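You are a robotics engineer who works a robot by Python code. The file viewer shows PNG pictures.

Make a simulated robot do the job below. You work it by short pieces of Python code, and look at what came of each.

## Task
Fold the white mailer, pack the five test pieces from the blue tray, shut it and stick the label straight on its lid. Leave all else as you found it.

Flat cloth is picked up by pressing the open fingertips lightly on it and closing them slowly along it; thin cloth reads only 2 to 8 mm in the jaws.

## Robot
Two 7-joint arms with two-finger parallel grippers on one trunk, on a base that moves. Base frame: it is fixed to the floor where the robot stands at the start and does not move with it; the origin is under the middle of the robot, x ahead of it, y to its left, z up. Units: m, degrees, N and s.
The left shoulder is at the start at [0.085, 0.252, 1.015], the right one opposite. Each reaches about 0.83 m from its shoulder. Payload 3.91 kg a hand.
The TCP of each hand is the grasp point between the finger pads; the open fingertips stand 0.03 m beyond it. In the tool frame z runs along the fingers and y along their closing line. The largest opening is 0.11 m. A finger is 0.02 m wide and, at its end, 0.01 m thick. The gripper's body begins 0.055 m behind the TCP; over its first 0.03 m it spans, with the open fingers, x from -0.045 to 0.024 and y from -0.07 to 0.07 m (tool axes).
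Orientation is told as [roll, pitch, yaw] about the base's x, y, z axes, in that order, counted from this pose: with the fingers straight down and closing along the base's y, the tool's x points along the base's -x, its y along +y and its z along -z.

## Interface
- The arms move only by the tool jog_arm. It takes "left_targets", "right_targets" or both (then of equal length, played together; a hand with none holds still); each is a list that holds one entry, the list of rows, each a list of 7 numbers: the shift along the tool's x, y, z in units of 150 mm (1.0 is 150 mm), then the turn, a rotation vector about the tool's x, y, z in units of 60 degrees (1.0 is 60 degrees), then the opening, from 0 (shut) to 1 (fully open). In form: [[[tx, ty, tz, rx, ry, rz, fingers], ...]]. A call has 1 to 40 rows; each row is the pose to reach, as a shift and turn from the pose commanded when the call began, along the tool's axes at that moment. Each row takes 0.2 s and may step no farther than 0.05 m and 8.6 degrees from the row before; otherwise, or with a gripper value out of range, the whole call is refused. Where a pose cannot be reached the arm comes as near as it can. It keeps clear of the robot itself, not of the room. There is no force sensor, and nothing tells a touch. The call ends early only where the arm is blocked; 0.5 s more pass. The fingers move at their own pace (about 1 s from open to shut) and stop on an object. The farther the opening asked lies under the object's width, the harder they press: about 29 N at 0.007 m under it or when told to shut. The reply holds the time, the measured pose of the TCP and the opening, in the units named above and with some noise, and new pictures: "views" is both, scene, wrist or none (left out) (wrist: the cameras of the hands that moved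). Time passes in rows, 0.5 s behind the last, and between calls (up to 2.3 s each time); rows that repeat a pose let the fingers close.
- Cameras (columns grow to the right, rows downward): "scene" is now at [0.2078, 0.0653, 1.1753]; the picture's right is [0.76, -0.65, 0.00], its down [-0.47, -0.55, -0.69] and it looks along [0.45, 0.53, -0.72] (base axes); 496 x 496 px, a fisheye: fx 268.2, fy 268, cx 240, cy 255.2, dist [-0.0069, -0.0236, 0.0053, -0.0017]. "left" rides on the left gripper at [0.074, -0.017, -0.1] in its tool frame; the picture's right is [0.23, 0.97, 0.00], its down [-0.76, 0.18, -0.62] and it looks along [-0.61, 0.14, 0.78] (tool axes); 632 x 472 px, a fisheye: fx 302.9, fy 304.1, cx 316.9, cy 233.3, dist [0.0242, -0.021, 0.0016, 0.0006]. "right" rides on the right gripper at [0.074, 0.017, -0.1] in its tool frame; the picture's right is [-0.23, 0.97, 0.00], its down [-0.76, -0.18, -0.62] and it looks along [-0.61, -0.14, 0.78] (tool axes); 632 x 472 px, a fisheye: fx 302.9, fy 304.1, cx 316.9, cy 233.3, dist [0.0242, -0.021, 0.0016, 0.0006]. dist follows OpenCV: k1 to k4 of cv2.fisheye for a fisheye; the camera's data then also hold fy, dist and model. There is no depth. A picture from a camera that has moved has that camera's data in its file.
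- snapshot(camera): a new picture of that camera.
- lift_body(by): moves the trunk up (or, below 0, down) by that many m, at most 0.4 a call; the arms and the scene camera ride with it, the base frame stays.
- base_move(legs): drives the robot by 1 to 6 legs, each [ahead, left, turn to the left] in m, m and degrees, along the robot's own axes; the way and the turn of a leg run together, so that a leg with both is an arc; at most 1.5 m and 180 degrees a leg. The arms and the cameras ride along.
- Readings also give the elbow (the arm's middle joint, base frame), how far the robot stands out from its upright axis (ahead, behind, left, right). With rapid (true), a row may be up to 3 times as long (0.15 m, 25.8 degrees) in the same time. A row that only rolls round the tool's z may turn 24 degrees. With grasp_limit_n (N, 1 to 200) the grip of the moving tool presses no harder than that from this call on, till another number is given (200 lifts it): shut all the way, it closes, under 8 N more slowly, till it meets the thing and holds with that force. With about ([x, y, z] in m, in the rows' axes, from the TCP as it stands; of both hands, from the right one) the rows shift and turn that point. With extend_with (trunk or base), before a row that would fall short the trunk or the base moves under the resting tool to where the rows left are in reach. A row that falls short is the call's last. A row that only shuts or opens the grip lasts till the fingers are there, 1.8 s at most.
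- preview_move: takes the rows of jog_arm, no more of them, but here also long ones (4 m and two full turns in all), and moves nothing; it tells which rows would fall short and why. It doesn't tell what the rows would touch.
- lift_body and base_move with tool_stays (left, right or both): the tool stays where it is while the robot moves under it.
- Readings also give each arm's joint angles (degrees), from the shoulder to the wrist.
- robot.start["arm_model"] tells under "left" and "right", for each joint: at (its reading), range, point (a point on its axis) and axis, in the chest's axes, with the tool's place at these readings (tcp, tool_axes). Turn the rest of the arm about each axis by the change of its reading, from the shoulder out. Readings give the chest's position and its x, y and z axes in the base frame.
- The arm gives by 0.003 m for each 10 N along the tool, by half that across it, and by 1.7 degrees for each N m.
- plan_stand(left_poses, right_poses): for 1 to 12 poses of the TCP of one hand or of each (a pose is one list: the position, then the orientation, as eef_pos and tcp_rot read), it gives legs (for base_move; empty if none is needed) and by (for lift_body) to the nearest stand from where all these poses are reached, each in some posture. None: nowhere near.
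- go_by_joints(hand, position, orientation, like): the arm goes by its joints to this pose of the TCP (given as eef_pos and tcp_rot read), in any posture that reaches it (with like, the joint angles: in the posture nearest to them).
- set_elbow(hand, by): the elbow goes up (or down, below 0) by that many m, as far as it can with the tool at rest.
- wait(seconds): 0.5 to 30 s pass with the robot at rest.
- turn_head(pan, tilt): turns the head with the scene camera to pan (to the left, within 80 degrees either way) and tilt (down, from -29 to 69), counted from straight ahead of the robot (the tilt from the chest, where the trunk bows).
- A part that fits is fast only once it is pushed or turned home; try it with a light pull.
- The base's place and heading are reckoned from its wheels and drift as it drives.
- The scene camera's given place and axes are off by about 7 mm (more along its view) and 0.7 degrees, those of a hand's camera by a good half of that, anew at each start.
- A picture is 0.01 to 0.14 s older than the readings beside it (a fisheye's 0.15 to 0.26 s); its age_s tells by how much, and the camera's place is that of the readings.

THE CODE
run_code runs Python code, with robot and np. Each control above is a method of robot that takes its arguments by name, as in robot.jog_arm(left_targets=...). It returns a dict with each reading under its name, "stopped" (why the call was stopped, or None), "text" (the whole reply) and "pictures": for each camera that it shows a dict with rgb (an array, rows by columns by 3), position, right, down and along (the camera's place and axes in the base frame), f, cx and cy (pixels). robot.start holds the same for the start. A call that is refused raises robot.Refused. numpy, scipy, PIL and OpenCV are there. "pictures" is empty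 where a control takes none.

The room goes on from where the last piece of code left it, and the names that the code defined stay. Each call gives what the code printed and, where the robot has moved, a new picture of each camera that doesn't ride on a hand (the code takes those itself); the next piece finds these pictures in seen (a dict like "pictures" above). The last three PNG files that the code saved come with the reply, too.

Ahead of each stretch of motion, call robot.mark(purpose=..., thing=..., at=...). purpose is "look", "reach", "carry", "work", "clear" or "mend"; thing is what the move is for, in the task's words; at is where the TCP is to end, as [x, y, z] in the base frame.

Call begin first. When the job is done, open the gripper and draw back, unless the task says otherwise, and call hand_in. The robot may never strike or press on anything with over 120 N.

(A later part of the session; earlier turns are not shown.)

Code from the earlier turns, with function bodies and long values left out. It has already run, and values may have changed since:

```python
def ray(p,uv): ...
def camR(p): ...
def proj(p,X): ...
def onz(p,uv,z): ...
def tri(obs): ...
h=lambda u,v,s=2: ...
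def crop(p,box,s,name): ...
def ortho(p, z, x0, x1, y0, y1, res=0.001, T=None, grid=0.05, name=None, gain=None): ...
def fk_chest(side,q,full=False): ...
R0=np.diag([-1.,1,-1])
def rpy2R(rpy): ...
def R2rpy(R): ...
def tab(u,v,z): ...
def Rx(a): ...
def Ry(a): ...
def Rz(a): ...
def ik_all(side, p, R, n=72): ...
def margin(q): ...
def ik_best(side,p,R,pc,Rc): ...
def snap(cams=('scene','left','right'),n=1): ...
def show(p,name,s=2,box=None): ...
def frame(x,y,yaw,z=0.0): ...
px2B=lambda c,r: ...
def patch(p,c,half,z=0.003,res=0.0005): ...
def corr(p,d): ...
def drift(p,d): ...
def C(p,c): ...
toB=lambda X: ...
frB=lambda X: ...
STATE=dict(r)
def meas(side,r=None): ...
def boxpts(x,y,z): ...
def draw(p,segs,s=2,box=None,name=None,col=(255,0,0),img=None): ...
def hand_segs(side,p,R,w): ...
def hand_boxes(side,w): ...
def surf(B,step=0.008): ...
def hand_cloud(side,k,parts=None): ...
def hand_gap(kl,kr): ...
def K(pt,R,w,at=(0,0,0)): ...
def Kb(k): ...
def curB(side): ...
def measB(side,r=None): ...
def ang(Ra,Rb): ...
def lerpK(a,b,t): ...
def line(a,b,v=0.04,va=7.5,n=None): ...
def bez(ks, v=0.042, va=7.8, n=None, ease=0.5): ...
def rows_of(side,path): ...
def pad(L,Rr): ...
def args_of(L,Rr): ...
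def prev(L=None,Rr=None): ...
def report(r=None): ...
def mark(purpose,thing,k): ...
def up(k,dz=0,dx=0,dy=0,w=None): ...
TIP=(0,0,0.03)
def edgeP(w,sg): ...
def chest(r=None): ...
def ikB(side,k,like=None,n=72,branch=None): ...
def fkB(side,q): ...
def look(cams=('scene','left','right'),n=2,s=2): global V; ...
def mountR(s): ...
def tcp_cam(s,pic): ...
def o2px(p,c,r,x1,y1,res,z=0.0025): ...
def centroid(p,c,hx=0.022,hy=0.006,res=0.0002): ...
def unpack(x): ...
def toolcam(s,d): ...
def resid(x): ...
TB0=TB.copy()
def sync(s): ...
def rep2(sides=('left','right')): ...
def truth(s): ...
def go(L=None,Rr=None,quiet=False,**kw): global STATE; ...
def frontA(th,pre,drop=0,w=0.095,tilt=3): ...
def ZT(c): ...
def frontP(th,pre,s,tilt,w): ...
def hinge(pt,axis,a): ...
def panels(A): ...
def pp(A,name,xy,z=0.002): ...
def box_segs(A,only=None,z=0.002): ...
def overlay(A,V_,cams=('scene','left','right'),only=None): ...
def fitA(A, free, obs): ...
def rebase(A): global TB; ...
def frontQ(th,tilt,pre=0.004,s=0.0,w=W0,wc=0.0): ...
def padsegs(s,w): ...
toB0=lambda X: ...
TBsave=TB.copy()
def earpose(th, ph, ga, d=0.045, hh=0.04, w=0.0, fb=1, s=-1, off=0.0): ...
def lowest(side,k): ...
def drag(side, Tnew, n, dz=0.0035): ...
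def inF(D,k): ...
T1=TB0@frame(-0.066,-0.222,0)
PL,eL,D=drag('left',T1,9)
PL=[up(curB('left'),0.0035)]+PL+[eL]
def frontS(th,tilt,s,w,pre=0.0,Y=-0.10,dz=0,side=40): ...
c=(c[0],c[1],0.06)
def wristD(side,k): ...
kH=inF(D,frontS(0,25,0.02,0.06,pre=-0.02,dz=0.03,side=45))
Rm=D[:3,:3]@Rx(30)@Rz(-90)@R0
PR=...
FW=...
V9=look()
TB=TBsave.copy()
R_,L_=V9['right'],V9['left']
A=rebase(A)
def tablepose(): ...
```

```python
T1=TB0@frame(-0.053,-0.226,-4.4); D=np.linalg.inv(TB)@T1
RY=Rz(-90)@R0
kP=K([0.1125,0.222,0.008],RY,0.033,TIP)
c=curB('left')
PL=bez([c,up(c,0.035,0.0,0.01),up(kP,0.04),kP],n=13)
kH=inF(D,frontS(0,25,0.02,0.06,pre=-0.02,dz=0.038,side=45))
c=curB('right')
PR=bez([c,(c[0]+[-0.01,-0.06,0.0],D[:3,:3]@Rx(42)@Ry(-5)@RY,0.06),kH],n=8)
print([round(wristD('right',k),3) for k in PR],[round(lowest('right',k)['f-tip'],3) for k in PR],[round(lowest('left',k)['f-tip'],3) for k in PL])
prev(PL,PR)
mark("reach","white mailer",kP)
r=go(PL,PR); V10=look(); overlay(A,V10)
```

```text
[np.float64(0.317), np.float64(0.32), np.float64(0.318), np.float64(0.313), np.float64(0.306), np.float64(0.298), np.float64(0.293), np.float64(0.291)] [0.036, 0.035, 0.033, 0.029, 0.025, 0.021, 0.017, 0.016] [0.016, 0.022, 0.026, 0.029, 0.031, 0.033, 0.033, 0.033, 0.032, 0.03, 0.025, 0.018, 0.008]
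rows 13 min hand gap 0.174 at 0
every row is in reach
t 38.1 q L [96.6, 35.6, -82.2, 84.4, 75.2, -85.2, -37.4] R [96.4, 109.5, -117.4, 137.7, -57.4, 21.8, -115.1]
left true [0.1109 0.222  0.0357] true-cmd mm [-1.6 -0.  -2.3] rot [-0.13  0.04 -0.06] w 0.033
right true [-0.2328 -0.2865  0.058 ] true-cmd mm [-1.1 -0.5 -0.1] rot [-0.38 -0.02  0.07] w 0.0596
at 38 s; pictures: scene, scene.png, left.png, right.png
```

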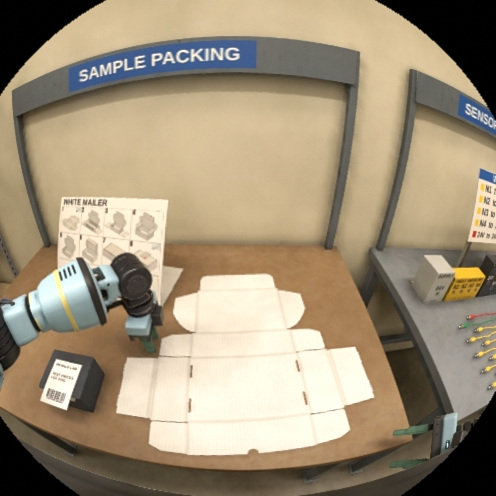

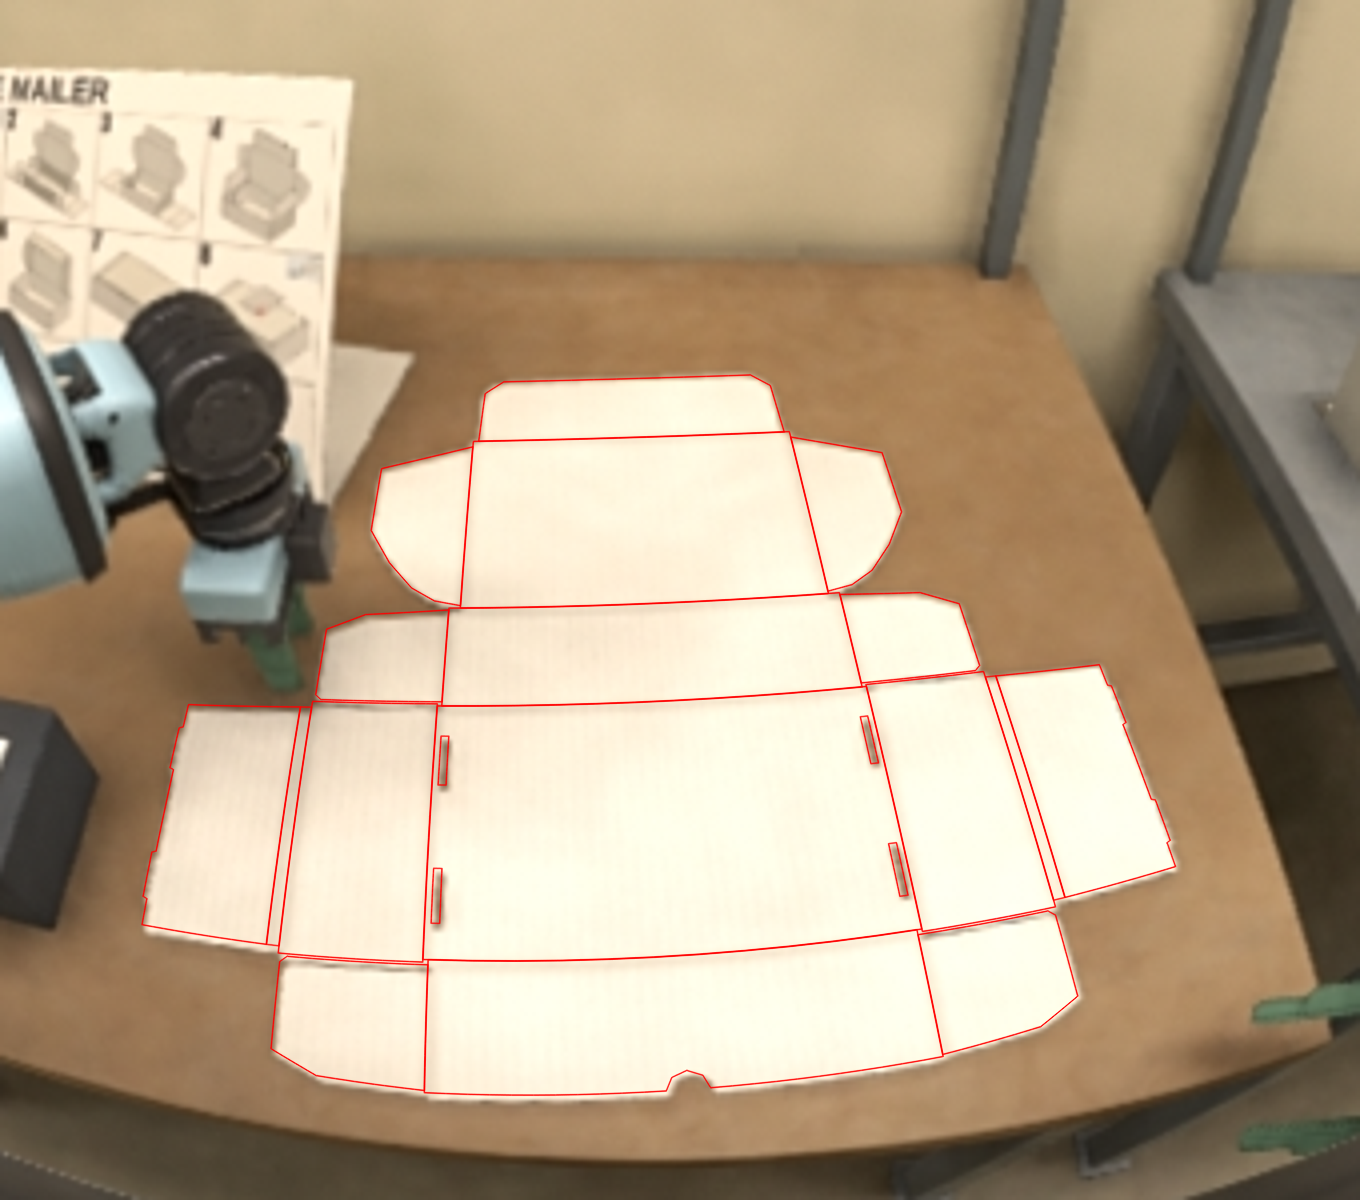

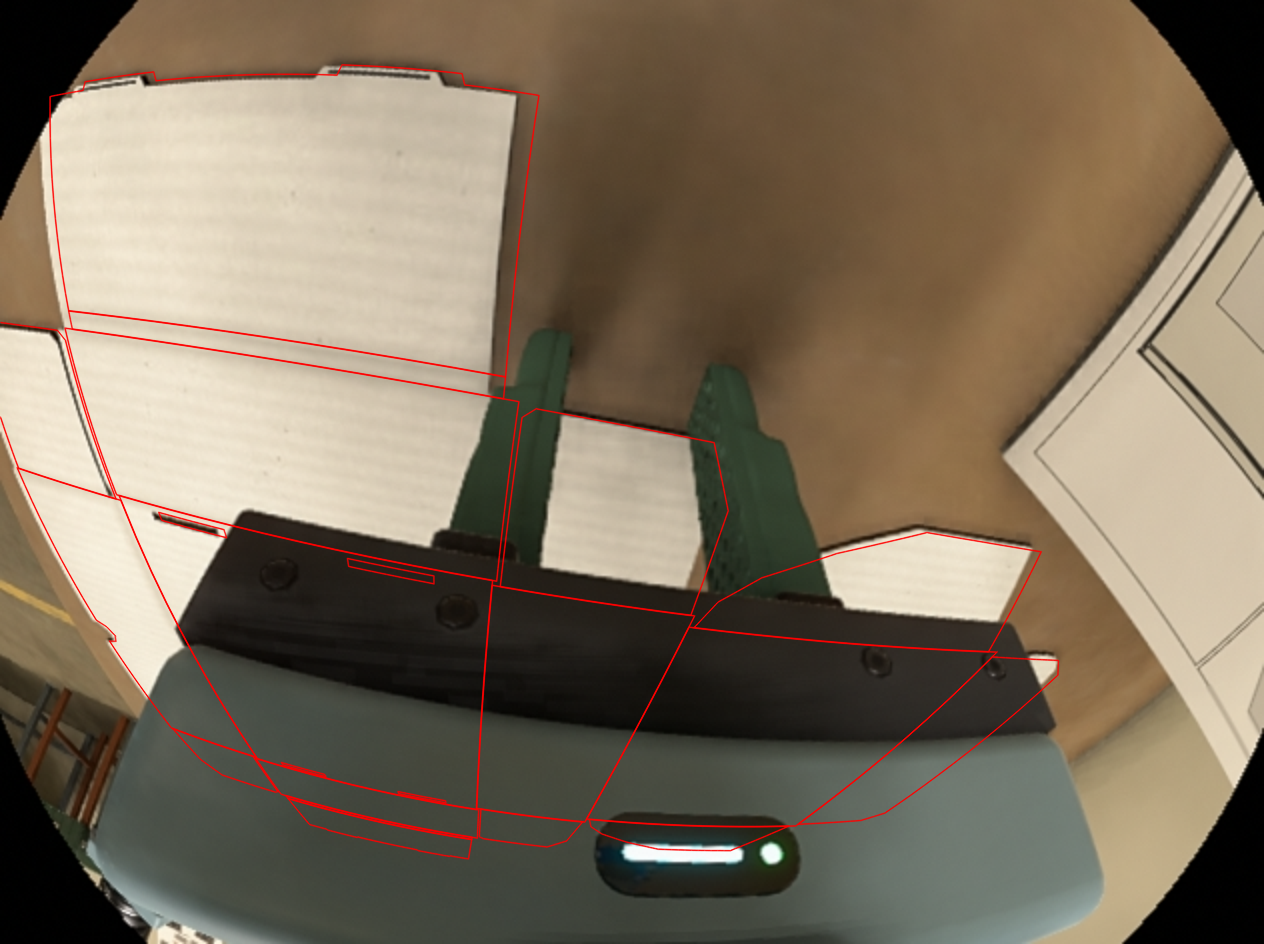

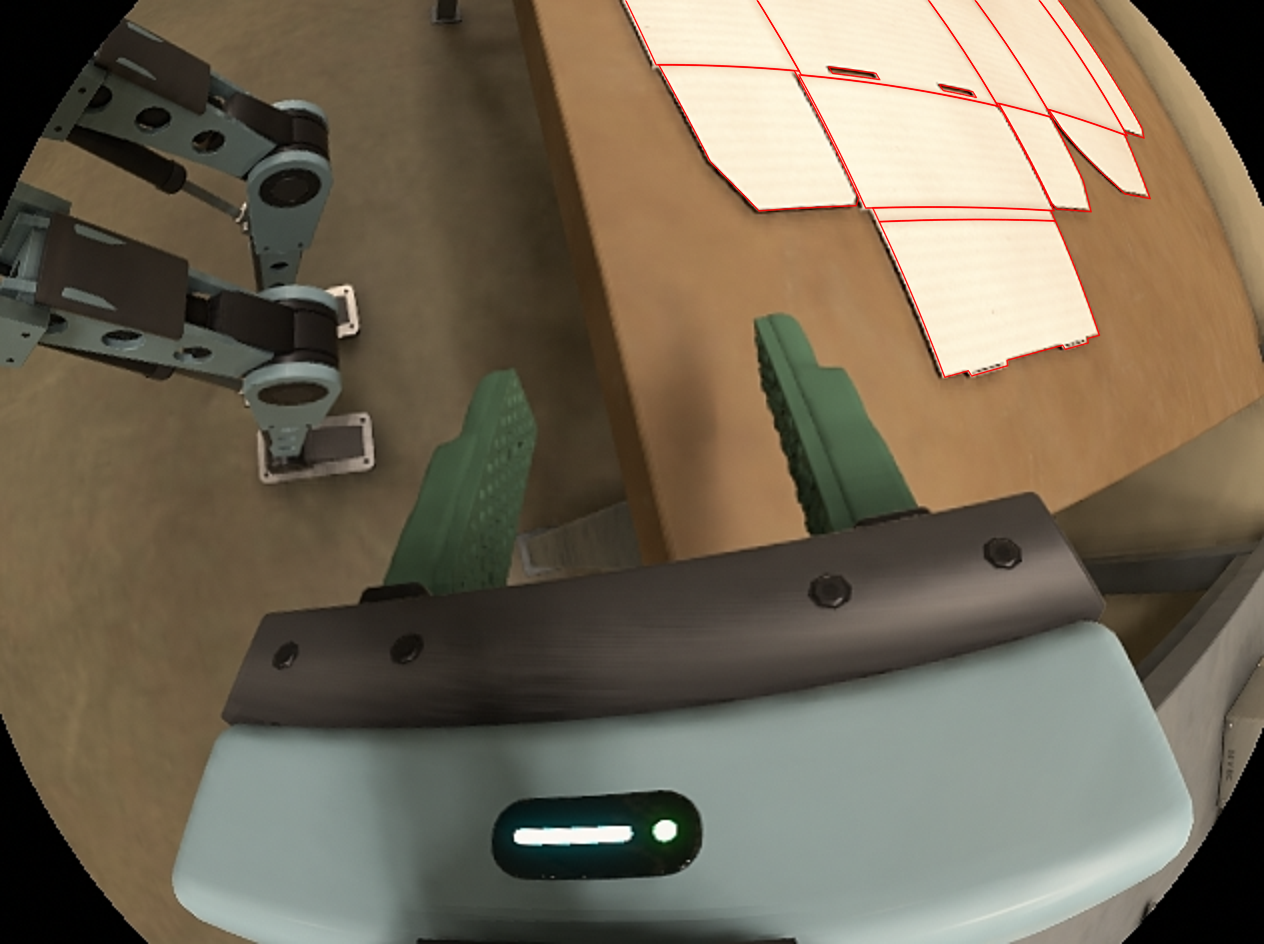

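```python
R_,L_=V10['right'],V10['left']
A=fitA(A,['x','y','yaw'],[(R_,'base',(.0433,-.1222),h(956,91)),(R_,'base',(-.0433,-.1222),h(852,73)),(R_,'cR',(-.0757,-.284),h(943,376)),(R_,'cR',(.0757,-.284),h(1097,334)),
  (L_,'cL',(.0757,.284),h(516,95)),(L_,'base',(-.0835,.126),h(112,497)),(L_,'dL',(.2255,.184),h(917,530))])
A=rebase(A); tablepose(); sync('left')
kP=K([0.109,0.2135,-0.0012],RY,0.033,TIP)
rel0=np.linalg.inv(TB0)@TB; y0=np.degrees(np.arctan2(rel0[1,0],rel0[0,0]))
G0=rel0[:3,:3]@np.array([0.082,0,0])+rel0[:3,3]
relT=frame(-0.053,-0.226,-4.4); G1=relT[:3,:3]@np.array([0.082,0,0])+relT[:3,3]
PL=[up(kP,0.001,0.001,0.005),up(kP,0,0,0.001)]
for u in [0.04,0.11,0.2,0.3,0.41,0.52,0.63,0.74,0.85,0.94,1.0]:
    yw=y0+(-4.4-y0)*min(1,u/0.35); ux=max(0,(u-0.15)/0.85)
    G=G0+(G1-G0)*np.array([ux,u,0]); c_=G-Rz(yw)@np.array([0.082,0,0])
    PL.append(inF(np.linalg.inv(TB)@TB0@frame(c_[0],c_[1],yw),kP))
prev(PL,None)
mark("carry","white mailer",PL[-1])
r=go(PL,None)
if not r['stopped']: TB=TB0@relT
V11=look(); overlay(A,V11)
```

```text
{'x': -0.0033, 'y': -0.0007, 'yaw': 0.2949} res [-0.2 -0.2 -0.2  0.2 -0.3  2.   0.4  0.8  0.4 -1.  -0.4  0.4  0.4 -0.2]
box in table frame [-0.0035 -0.0219] 3.93
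rows 13 min hand gap 0.290 at 12
every row is in reach
t 41.1 q L [96.8, 4.1, -85.0, 68.8, 71.3, -86.7, -28.9] R [96.4, 109.2, -117.7, 137.5, -57.3, 21.6, -115.3]
left true [ 0.0751 -0.0065  0.0296] true-cmd mm [-0.2 -1.7  0.8] rot [ 0.09 -0.14  0.32] w 0.033
right true [-0.2311 -0.2848  0.0581] true-cmd mm [-1.3 -0.7 -0. ] rot [-0.38 -0.03  0.07] w 0.0596
at 41 s; pictures: scene, scene.png, left.png, right.png
```

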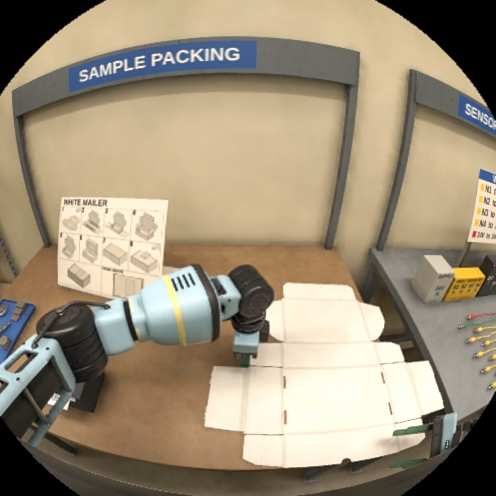

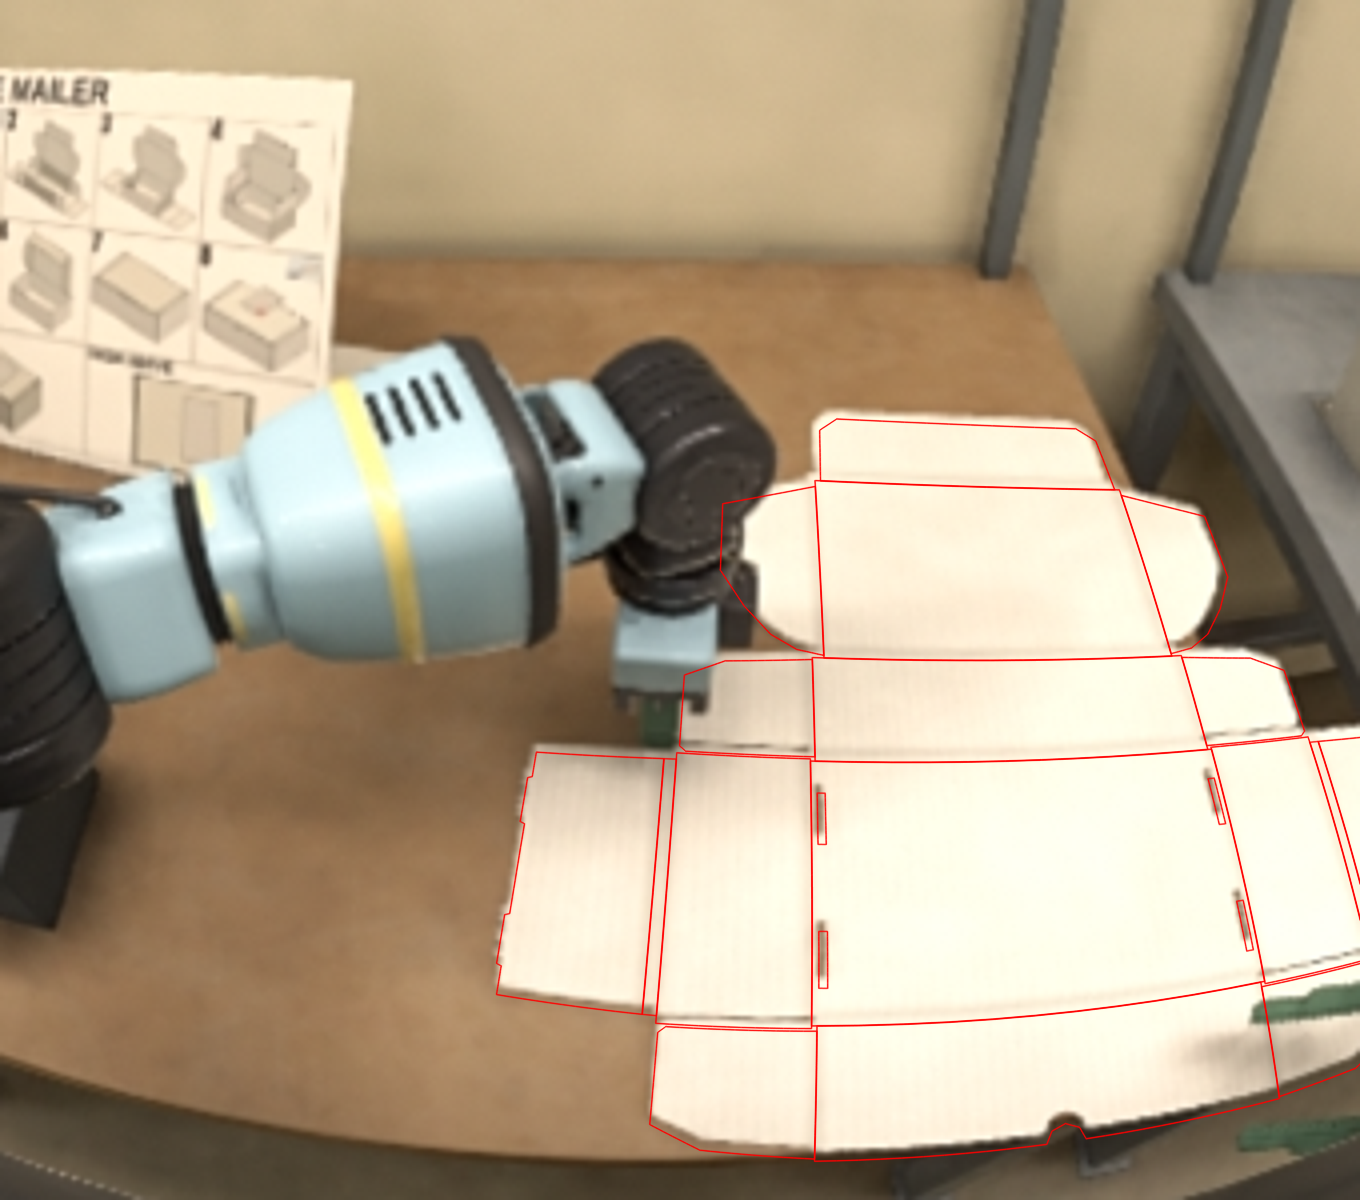

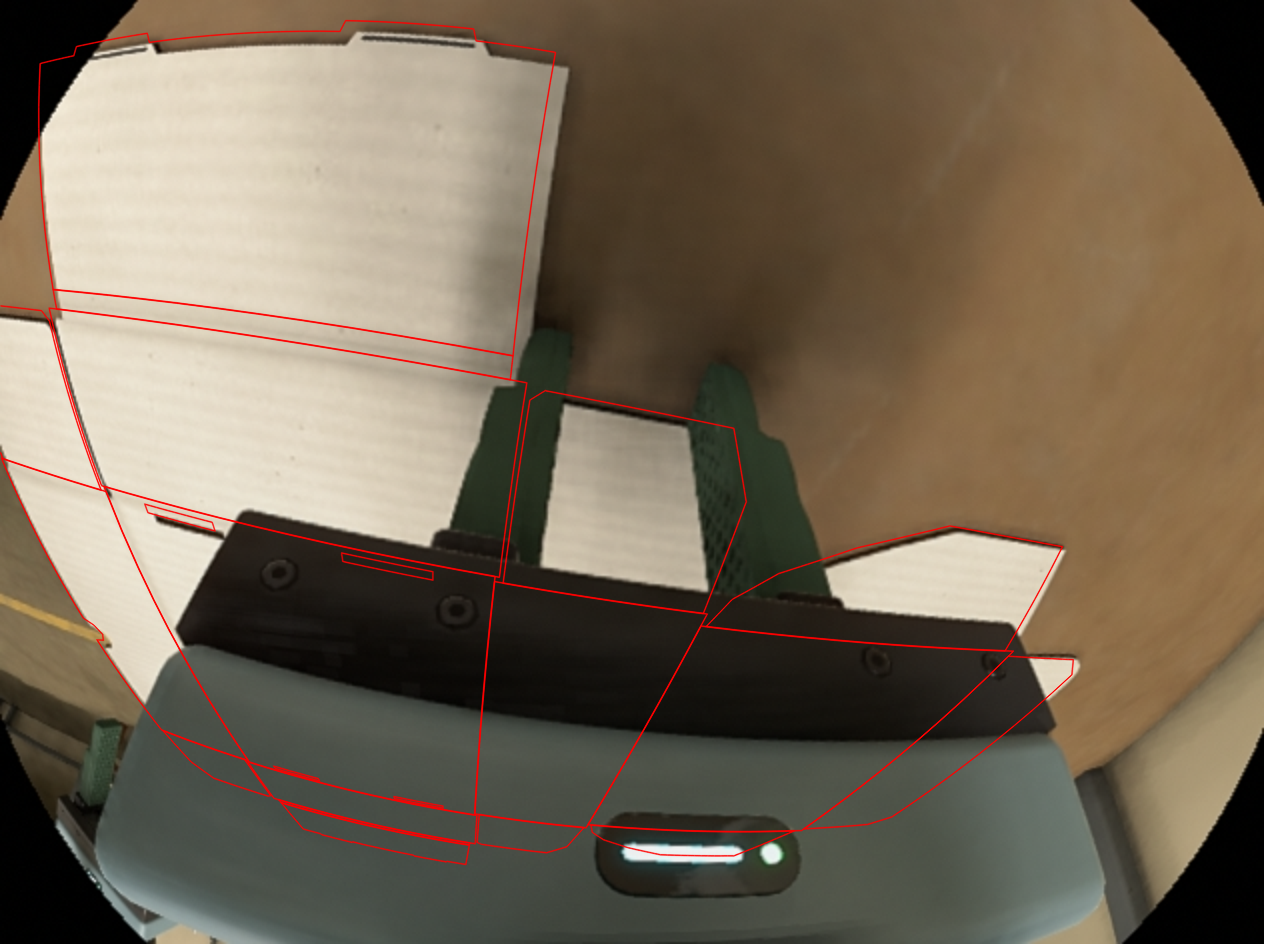

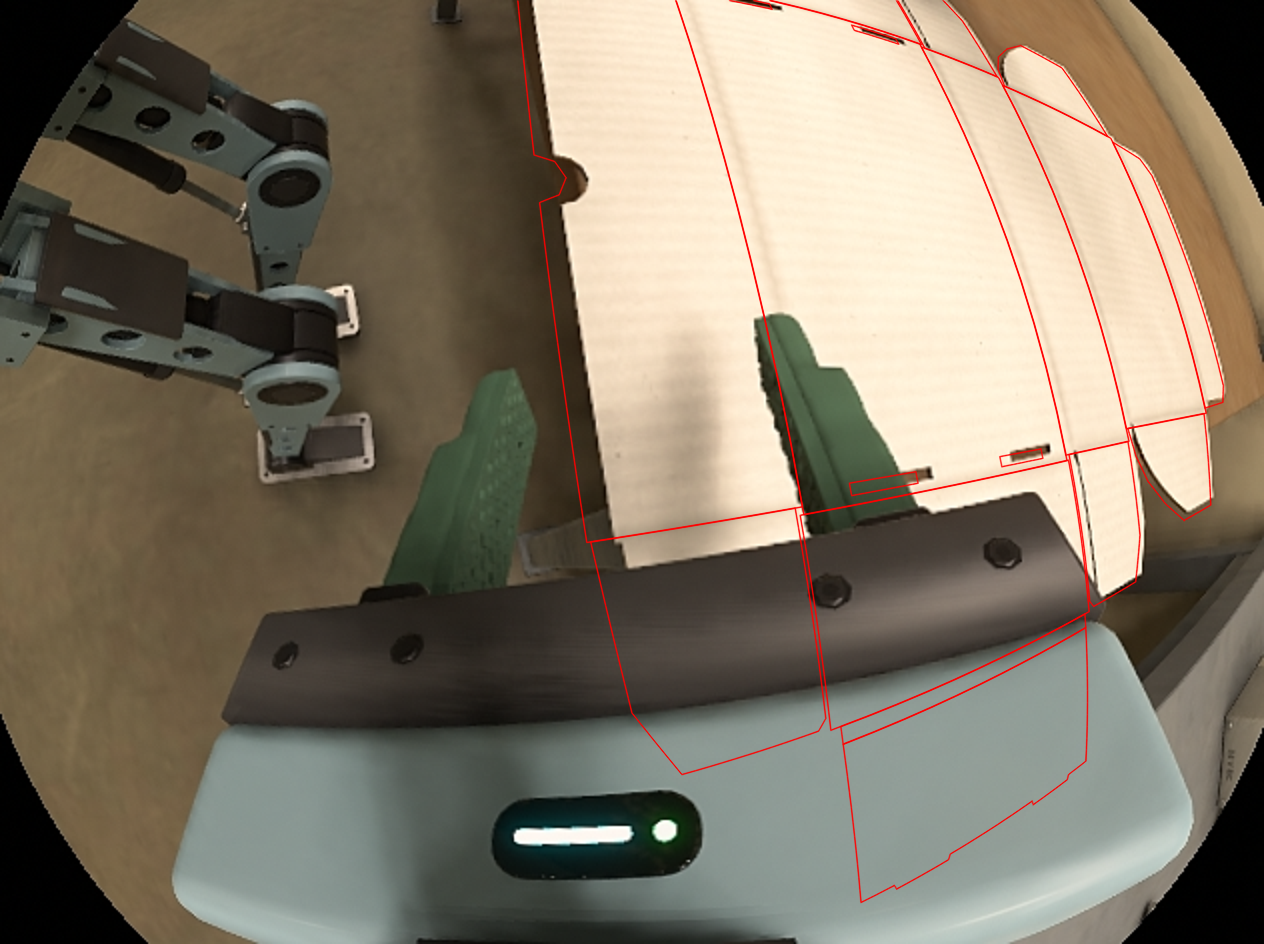

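```python
R_,L_=V11['right'],V11['left']
A=fitA(A,['x','y','yaw'],[(R_,'base',(.0433,-.1222),h(1029,453)),(R_,'F',(-.1567,-.1253),h(615,543)),(R_,'F',(-.1567,-.0105),h(561,204)),(R_,'F',(-.1567,.0105),h(555,157)),(R_,'base',(.0433,.1222),h(882,36)),
  (L_,'cL',(.0757,.284),h(569,67)),(L_,'base',(-.0835,.126),h(110,496)),(L_,'dL',(.2255,.184),h(956,532))])
A=rebase(A); tablepose()
fromT=lambda p:toB(np.array(p)@TB0[:3,:3].T+TB0[:3,3])
print('table corner in box frame',fromT([-0.192,-0.383,0]),fromT([-0.192,-0.3,0]),fromT([0.06,-0.383,0]))
for g in(12,18,22):
    k=earpose(0,40,g,d=0.062,hh=0.048); print(g,round(wristD('right',k),3),ikB('right',k,branch=1))
sync('right')
kLh=K([-0.009,0.06,-0.0045],R0,0.1,TIP); print(ikB('left',kLh))
c=curB('left')
PL=bez([c,up(c,0.04,0,0),up(kLh,0.05),up(kLh,0.008)],n=13)+[kLh]
def fS(th,tilt,s,w,pre=0,dz=0): return frontS(th,tilt,s,w,pre,-0.104,dz,45)
c=curB('right')
PRa=[lerpK(c,fS(0,22,0.02,0.06,pre=-0.012,dz=0.02),0.5),fS(0,22,0.02,0.06,pre=-0.012,dz=0.02),fS(0,22,0.02,0.06,pre=-0.008,dz=0.003),fS(0,22,0.02,0.06,pre=-0.004,dz=-0.002)]
k=PRa[-1]; Bx=hand_boxes('right',0.06)
for n in('f-tip','f+tip','f-'): print(n,np.round(toB0(frB(Bx[n]@k[1].T+k[0])),3).tolist())
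prev(PL,[c]*10+PRa)
```

```text
{'x': 0.0063, 'y': -0.0018, 'yaw': 0.3992} res [ 1.   2.7 -2.1  2.4 -1.4  2.2 -1.8  1.7  0.6  1.   2.7 -2.9  1.2 -0.1  1.9 -2.1]
box in table frame [-0.0469 -0.2282] -4.0
table corner in box frame [-0.134  -0.1645  0.    ] [-0.1397 -0.0817  0.    ] [ 0.1174 -0.1469  0.    ]
12 0.621 (28, array([ 105.,   46., -119.,   41.,  -20.,   87.,  -25.]), array([-0.1 , -0.26,  0.3 ]))
18 0.636 (17, array([ 104.,   38., -129.,   27.,  -11.,   98.,  -30.]), array([-0.08, -0.22,  0.28]))
22 0.647 None
(8, array([ 94., -15., -91.,  68.,  69., -87.,  80.]), array([-0.09,  0.36,  0.24]))
f-tip [[-0.214, -0.331, -0.004], [-0.206, -0.314, -0.021], [-0.223, -0.331, -0.008], [-0.215, -0.314, -0.024], [-0.218, -0.317, 0.009], [-0.21, -0.3, -0.008], [-0.227, -0.316, 0.005], [-0.22, -0.299, -0.011]]
f+tip [[-0.158, -0.335, 0.018], [-0.151, -0.318, 0.002], [-0.149, -0.336, 0.022], [-0.141, -0.319, 0.006], [-0.163, -0.321, 0.031], [-0.155, -0.304, 0.015], [-0.153, -0.321, 0.035], [-0.146, -0.304, 0.019]]
f- [[-0.232, -0.373, 0.034], [-0.214, -0.332, -0.005], [-0.247, -0.372, 0.028], [-0.228, -0.331, -0.011], [-0.237, -0.357, 0.049], [-0.218, -0.316, 0.009], [-0.252, -0.356, 0.043], [-0.233, -0.315, 0.003]]
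rows 14 min hand gap 0.106 at 13
every row is in reach
at 41 s; pictures: scene
```

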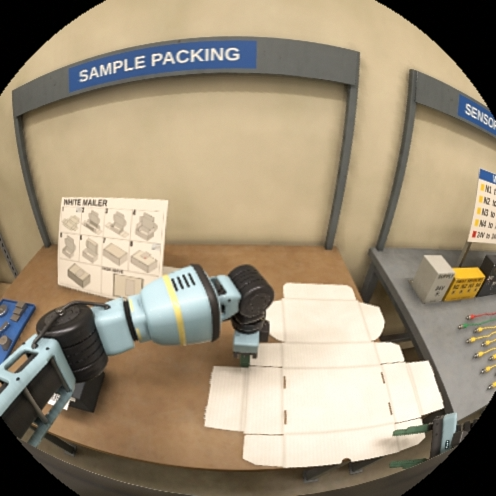

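```python
kLh=K([-0.009,0.06,-0.0065],R0,0.1,TIP)
c=curB('left')
PL=bez([c,up(c,0.04,0,0),up(kLh,0.055),up(kLh,0.011)],n=13)+[kLh]
c=curB('right'); k1=fS(0,25,0.02,0.07,pre=-0.011,dz=0.018)
PRa=[c]*9+[lerpK(c,k1,0.5),k1,fS(0,25,0.02,0.07,pre=-0.008,dz=0.006),fS(0,25,0.02,0.07,pre=-0.005,dz=0.0),fS(0,25,0.02,0.07,pre=-0.003,dz=0.0)]
PRb=[fS(*a) for a in[(2,25,.02,.07,.001),(9,25,.02,.07,.002),(18,25,.02,.07,.003),(28,25,.02,.07,.003),(38,24,.021,.07,.003),(46,22,.023,.07,.003)]]
prev(PL,PRa+PRb)
mark("work","white mailer's front wall",PRb[-1])
r=go(PL,PRa+PRb); V12=look(); A['F']=46; overlay(A,V12)
```

```text
rows 20 min hand gap 0.074 at 19
every row is in reach
t 45.5 q L [88.3, -15.7, -80.7, 68.4, 59.1, -94.8, 78.1] R [98.4, 101.9, -108.8, 130.9, -56.3, 29.3, -104.3]
left true [-0.0049  0.0583  0.0318] true-cmd mm [ 4.1 -1.7  8.3] rot [ 0.07 -0.32  0.91] w 0.0996
right true [-0.104  -0.108   0.0704] true-cmd mm [-3.9  0.9 -2.4] rot [0.06 0.26 0.34] w 0.0705
at 46 s; pictures: scene, scene.png, left.png, right.png
```

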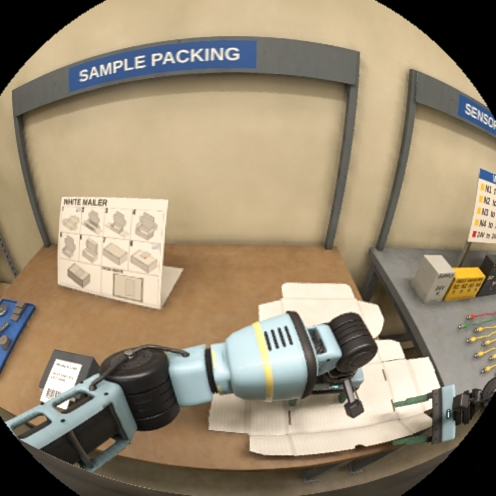

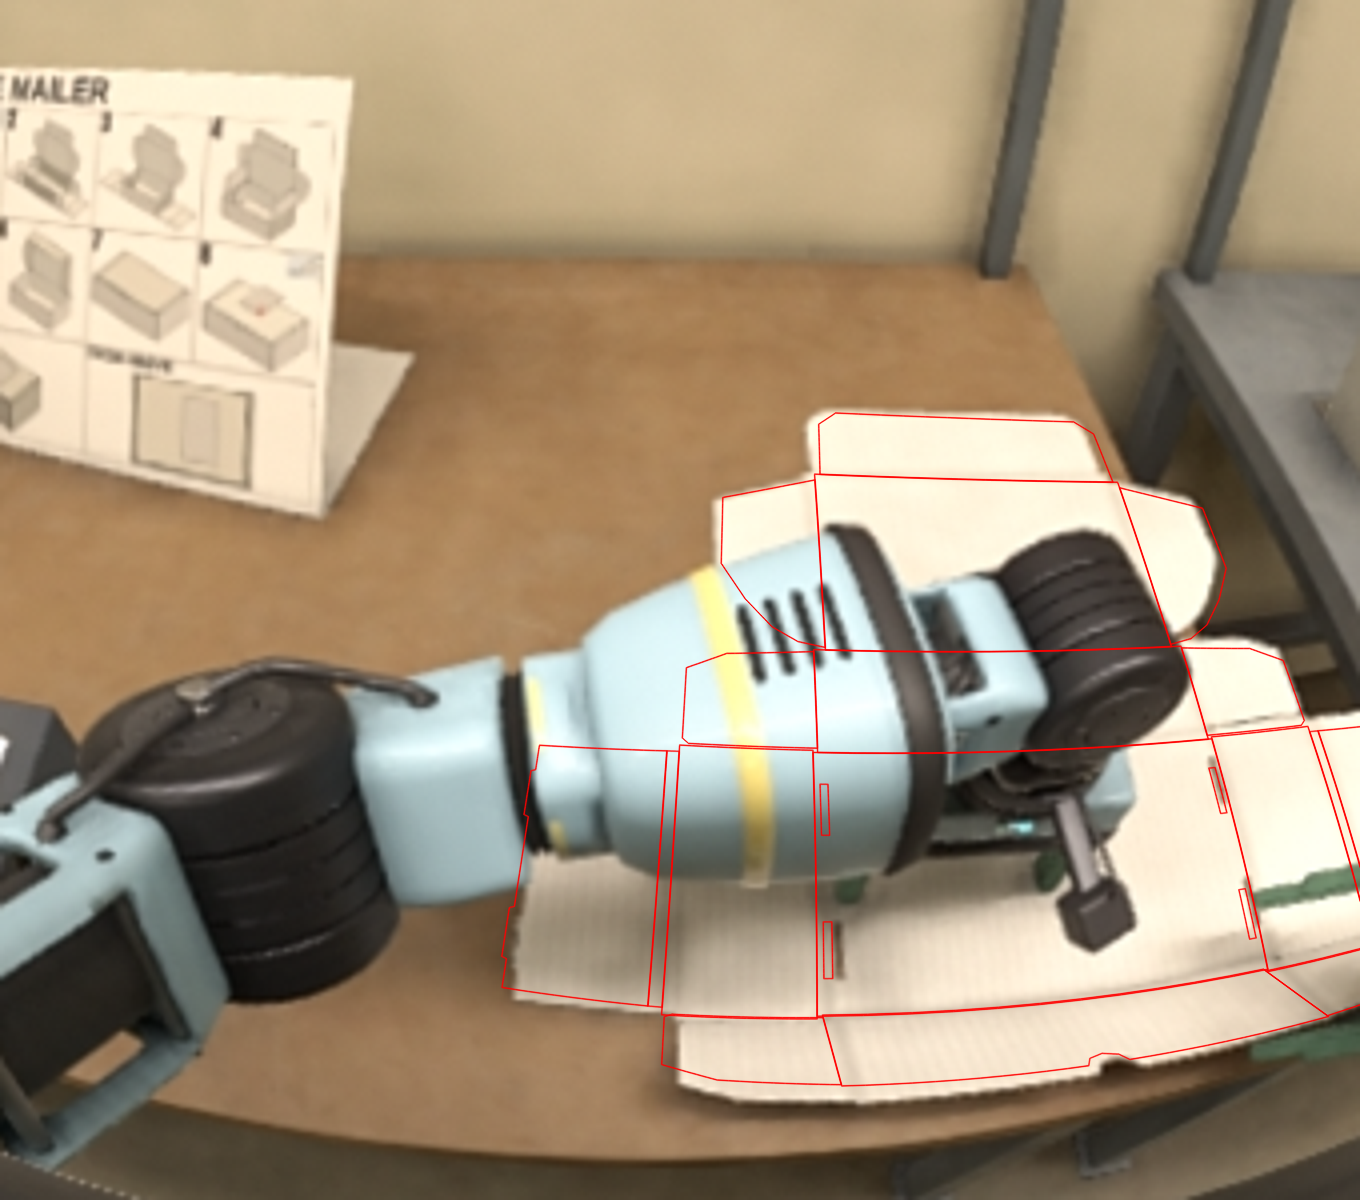

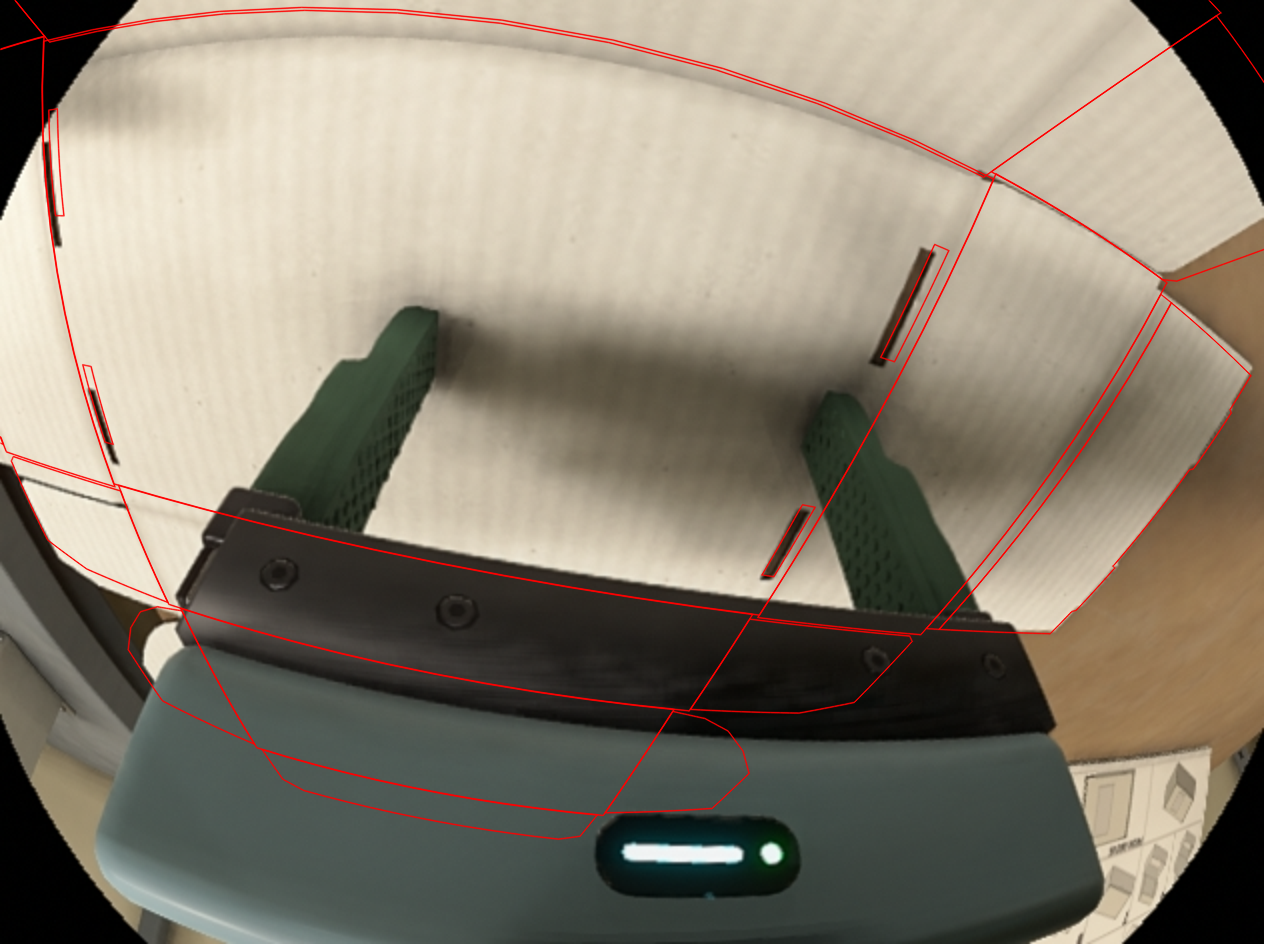

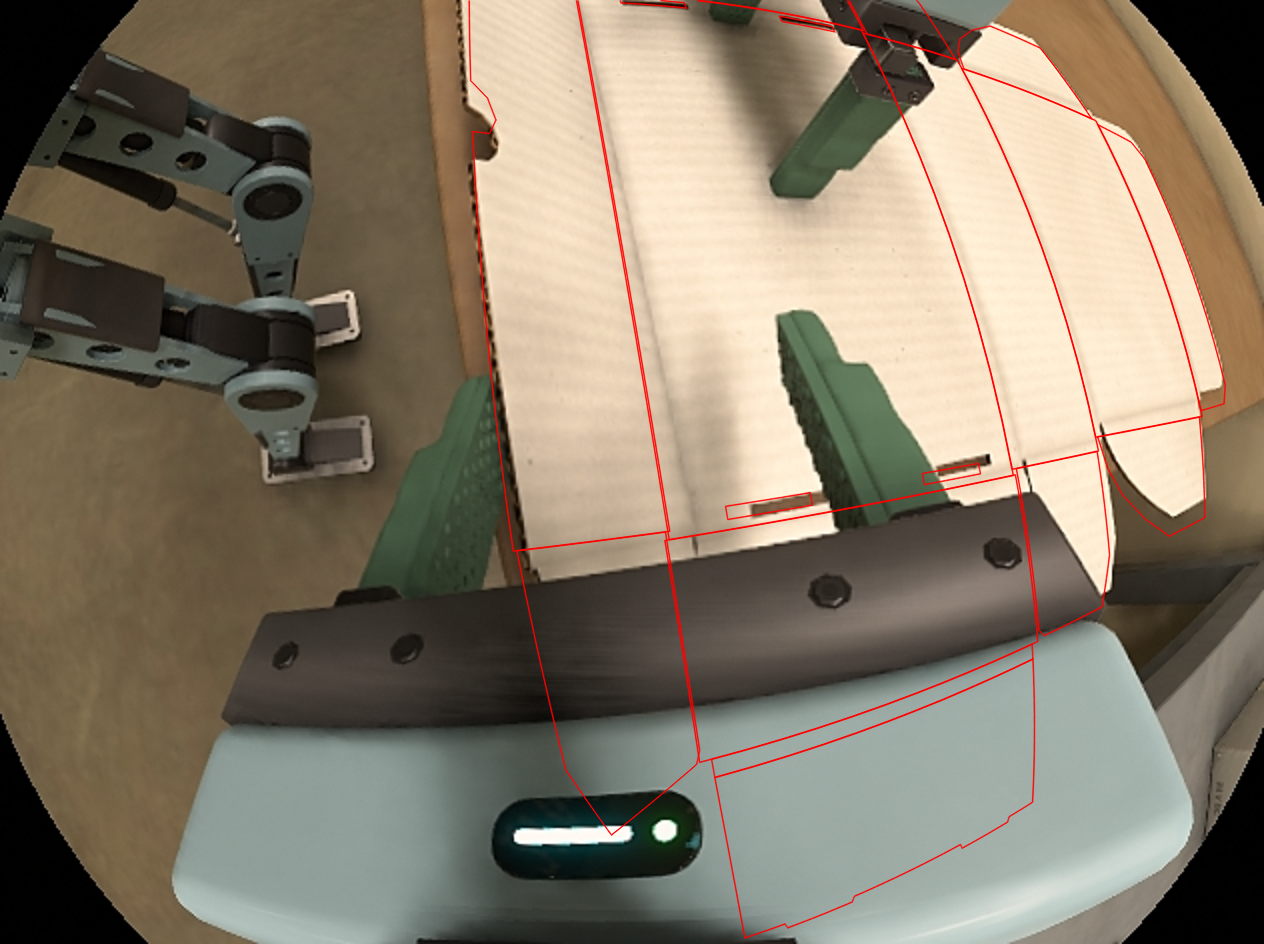

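```python
R_,L_=V12['right'],V12['left']
A=fitA(A,['x','y','yaw','F'],[(R_,'base',(.0433,-.1222),h(962,466)),(R_,'base',(.0835,-.126),h(1025,461)),(R_,'F',(-.1567,-.0105),h(476,160)),(R_,'F',(-.1567,.0105),h(468,106)),(R_,'F',(-.1567,-.1253),h(532,570)),(R_,'base',(.0433,.1222),h(808,24)),
  (L_,'base',(-.0433,.1222),h(903,307)),(L_,'base',(.0433,.1222),h(786,543)),(L_,'base',(.0433,-.1222),h(103,426)),(L_,'base',(-.0433,-.1222),h(52,194))])
A=rebase(A); tablepose()
k=truth('right'); e1,e2=pp(A,'F',(-.1567,-0.125),0),pp(A,'F',(-.1567,-0.05),0)
print('edge in tool',k[1].T@(e1-k[0]),k[1].T@(e2-k[0])); print('pad corners',[k[0]+k[1]@np.array([x,-0.035,0.03]) for x in(-.009,.009)])
```

```text
{'x': 0.0053, 'y': -0.0009, 'yaw': 1.8965, 'F': 39.8392} res [ 2.5  1.4  0.7  1.  -1.3 -1.1  0.4 -0.2  0.   0.7  0.3 -0.4  0.7 -0.4  0.5  0.9  0.9  0.4  0.4 -0.6]
box in table frame [-0.0417 -0.2294] -2.1
edge in tool [-0.0232 -0.0328 -0.0083] [ 0.0303 -0.0347  0.0443]
pad corners [array([-0.1346, -0.088 ,  0.0318]), array([-0.139 , -0.0752,  0.0436])]
at 46 s; pictures: none, as the robot has not moved
```

```python
PR=[fS(*a) for a in[(47,25,.021,.06,.004),(54,25,.027,.04,.004),(60,25,.033,.018,.003),(65,24,.037,.0,.002),(70,20,.037,0,.001)]]
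PR+=[fS(t,90-t,.037,0.0) for t in(78,86,94,102,109,115,115,108,100,92)]
n0=len(PR)
T2=TB0@frame(-0.09,-0.229,0.0); D=np.linalg.inv(TB)@T2
g=fS(90,0,.037,0.0)
PR+=[lerpK(g,inF(D,g),t) for t in(0.2,0.6,0.9,1.0)]
PR+=[inF(D,up(g,w=0.02)),inF(D,up(g,w=0.045)),inF(D,up(g,w=0.07))]
c=curB('left'); hl=K([-0.009,0.06,0.007],R0,0.1,TIP); hp=K([-0.011,0.06,-0.0065],R0,0.1,TIP)
PL=[c]*(n0-1)+[up(c,0.008)]+[lerpK(hl,inF(D,hl),t) for t in(0.2,0.6,0.9,1.0)]+[inF(D,up(hp,0.004)),inF(D,hp),inF(D,hp)]
prev(PL,PR)
mark("work","white mailer's front wall",PR[-1])
r=go(PL,PR)
if not r['stopped']: TB=T2.copy()
V13=look(); A['F']=90; overlay(A,V13)
```

```text
rows 22 min hand gap 0.064 at 21
every row is in reach
t 50.3 q L [85.5, -14.5, -82.6, 78.2, 58.0, -97.6, 89.3] R [98.4, 95.7, -103.6, 125.8, -55.9, 49.0, -86.2]
left true [-0.0584  0.0581  0.0317] true-cmd mm [ 3.1 -0.1  8.2] rot [ 0.03 -0.29 -0.  ] w 0.0995
right true [-0.1254 -0.101   0.0726] true-cmd mm [0.7 2.3 1.4] rot [ 0.34  0.08 -0.28] w 0.0698
at 50 s; pictures: scene, scene.png, left.png, right.png
```

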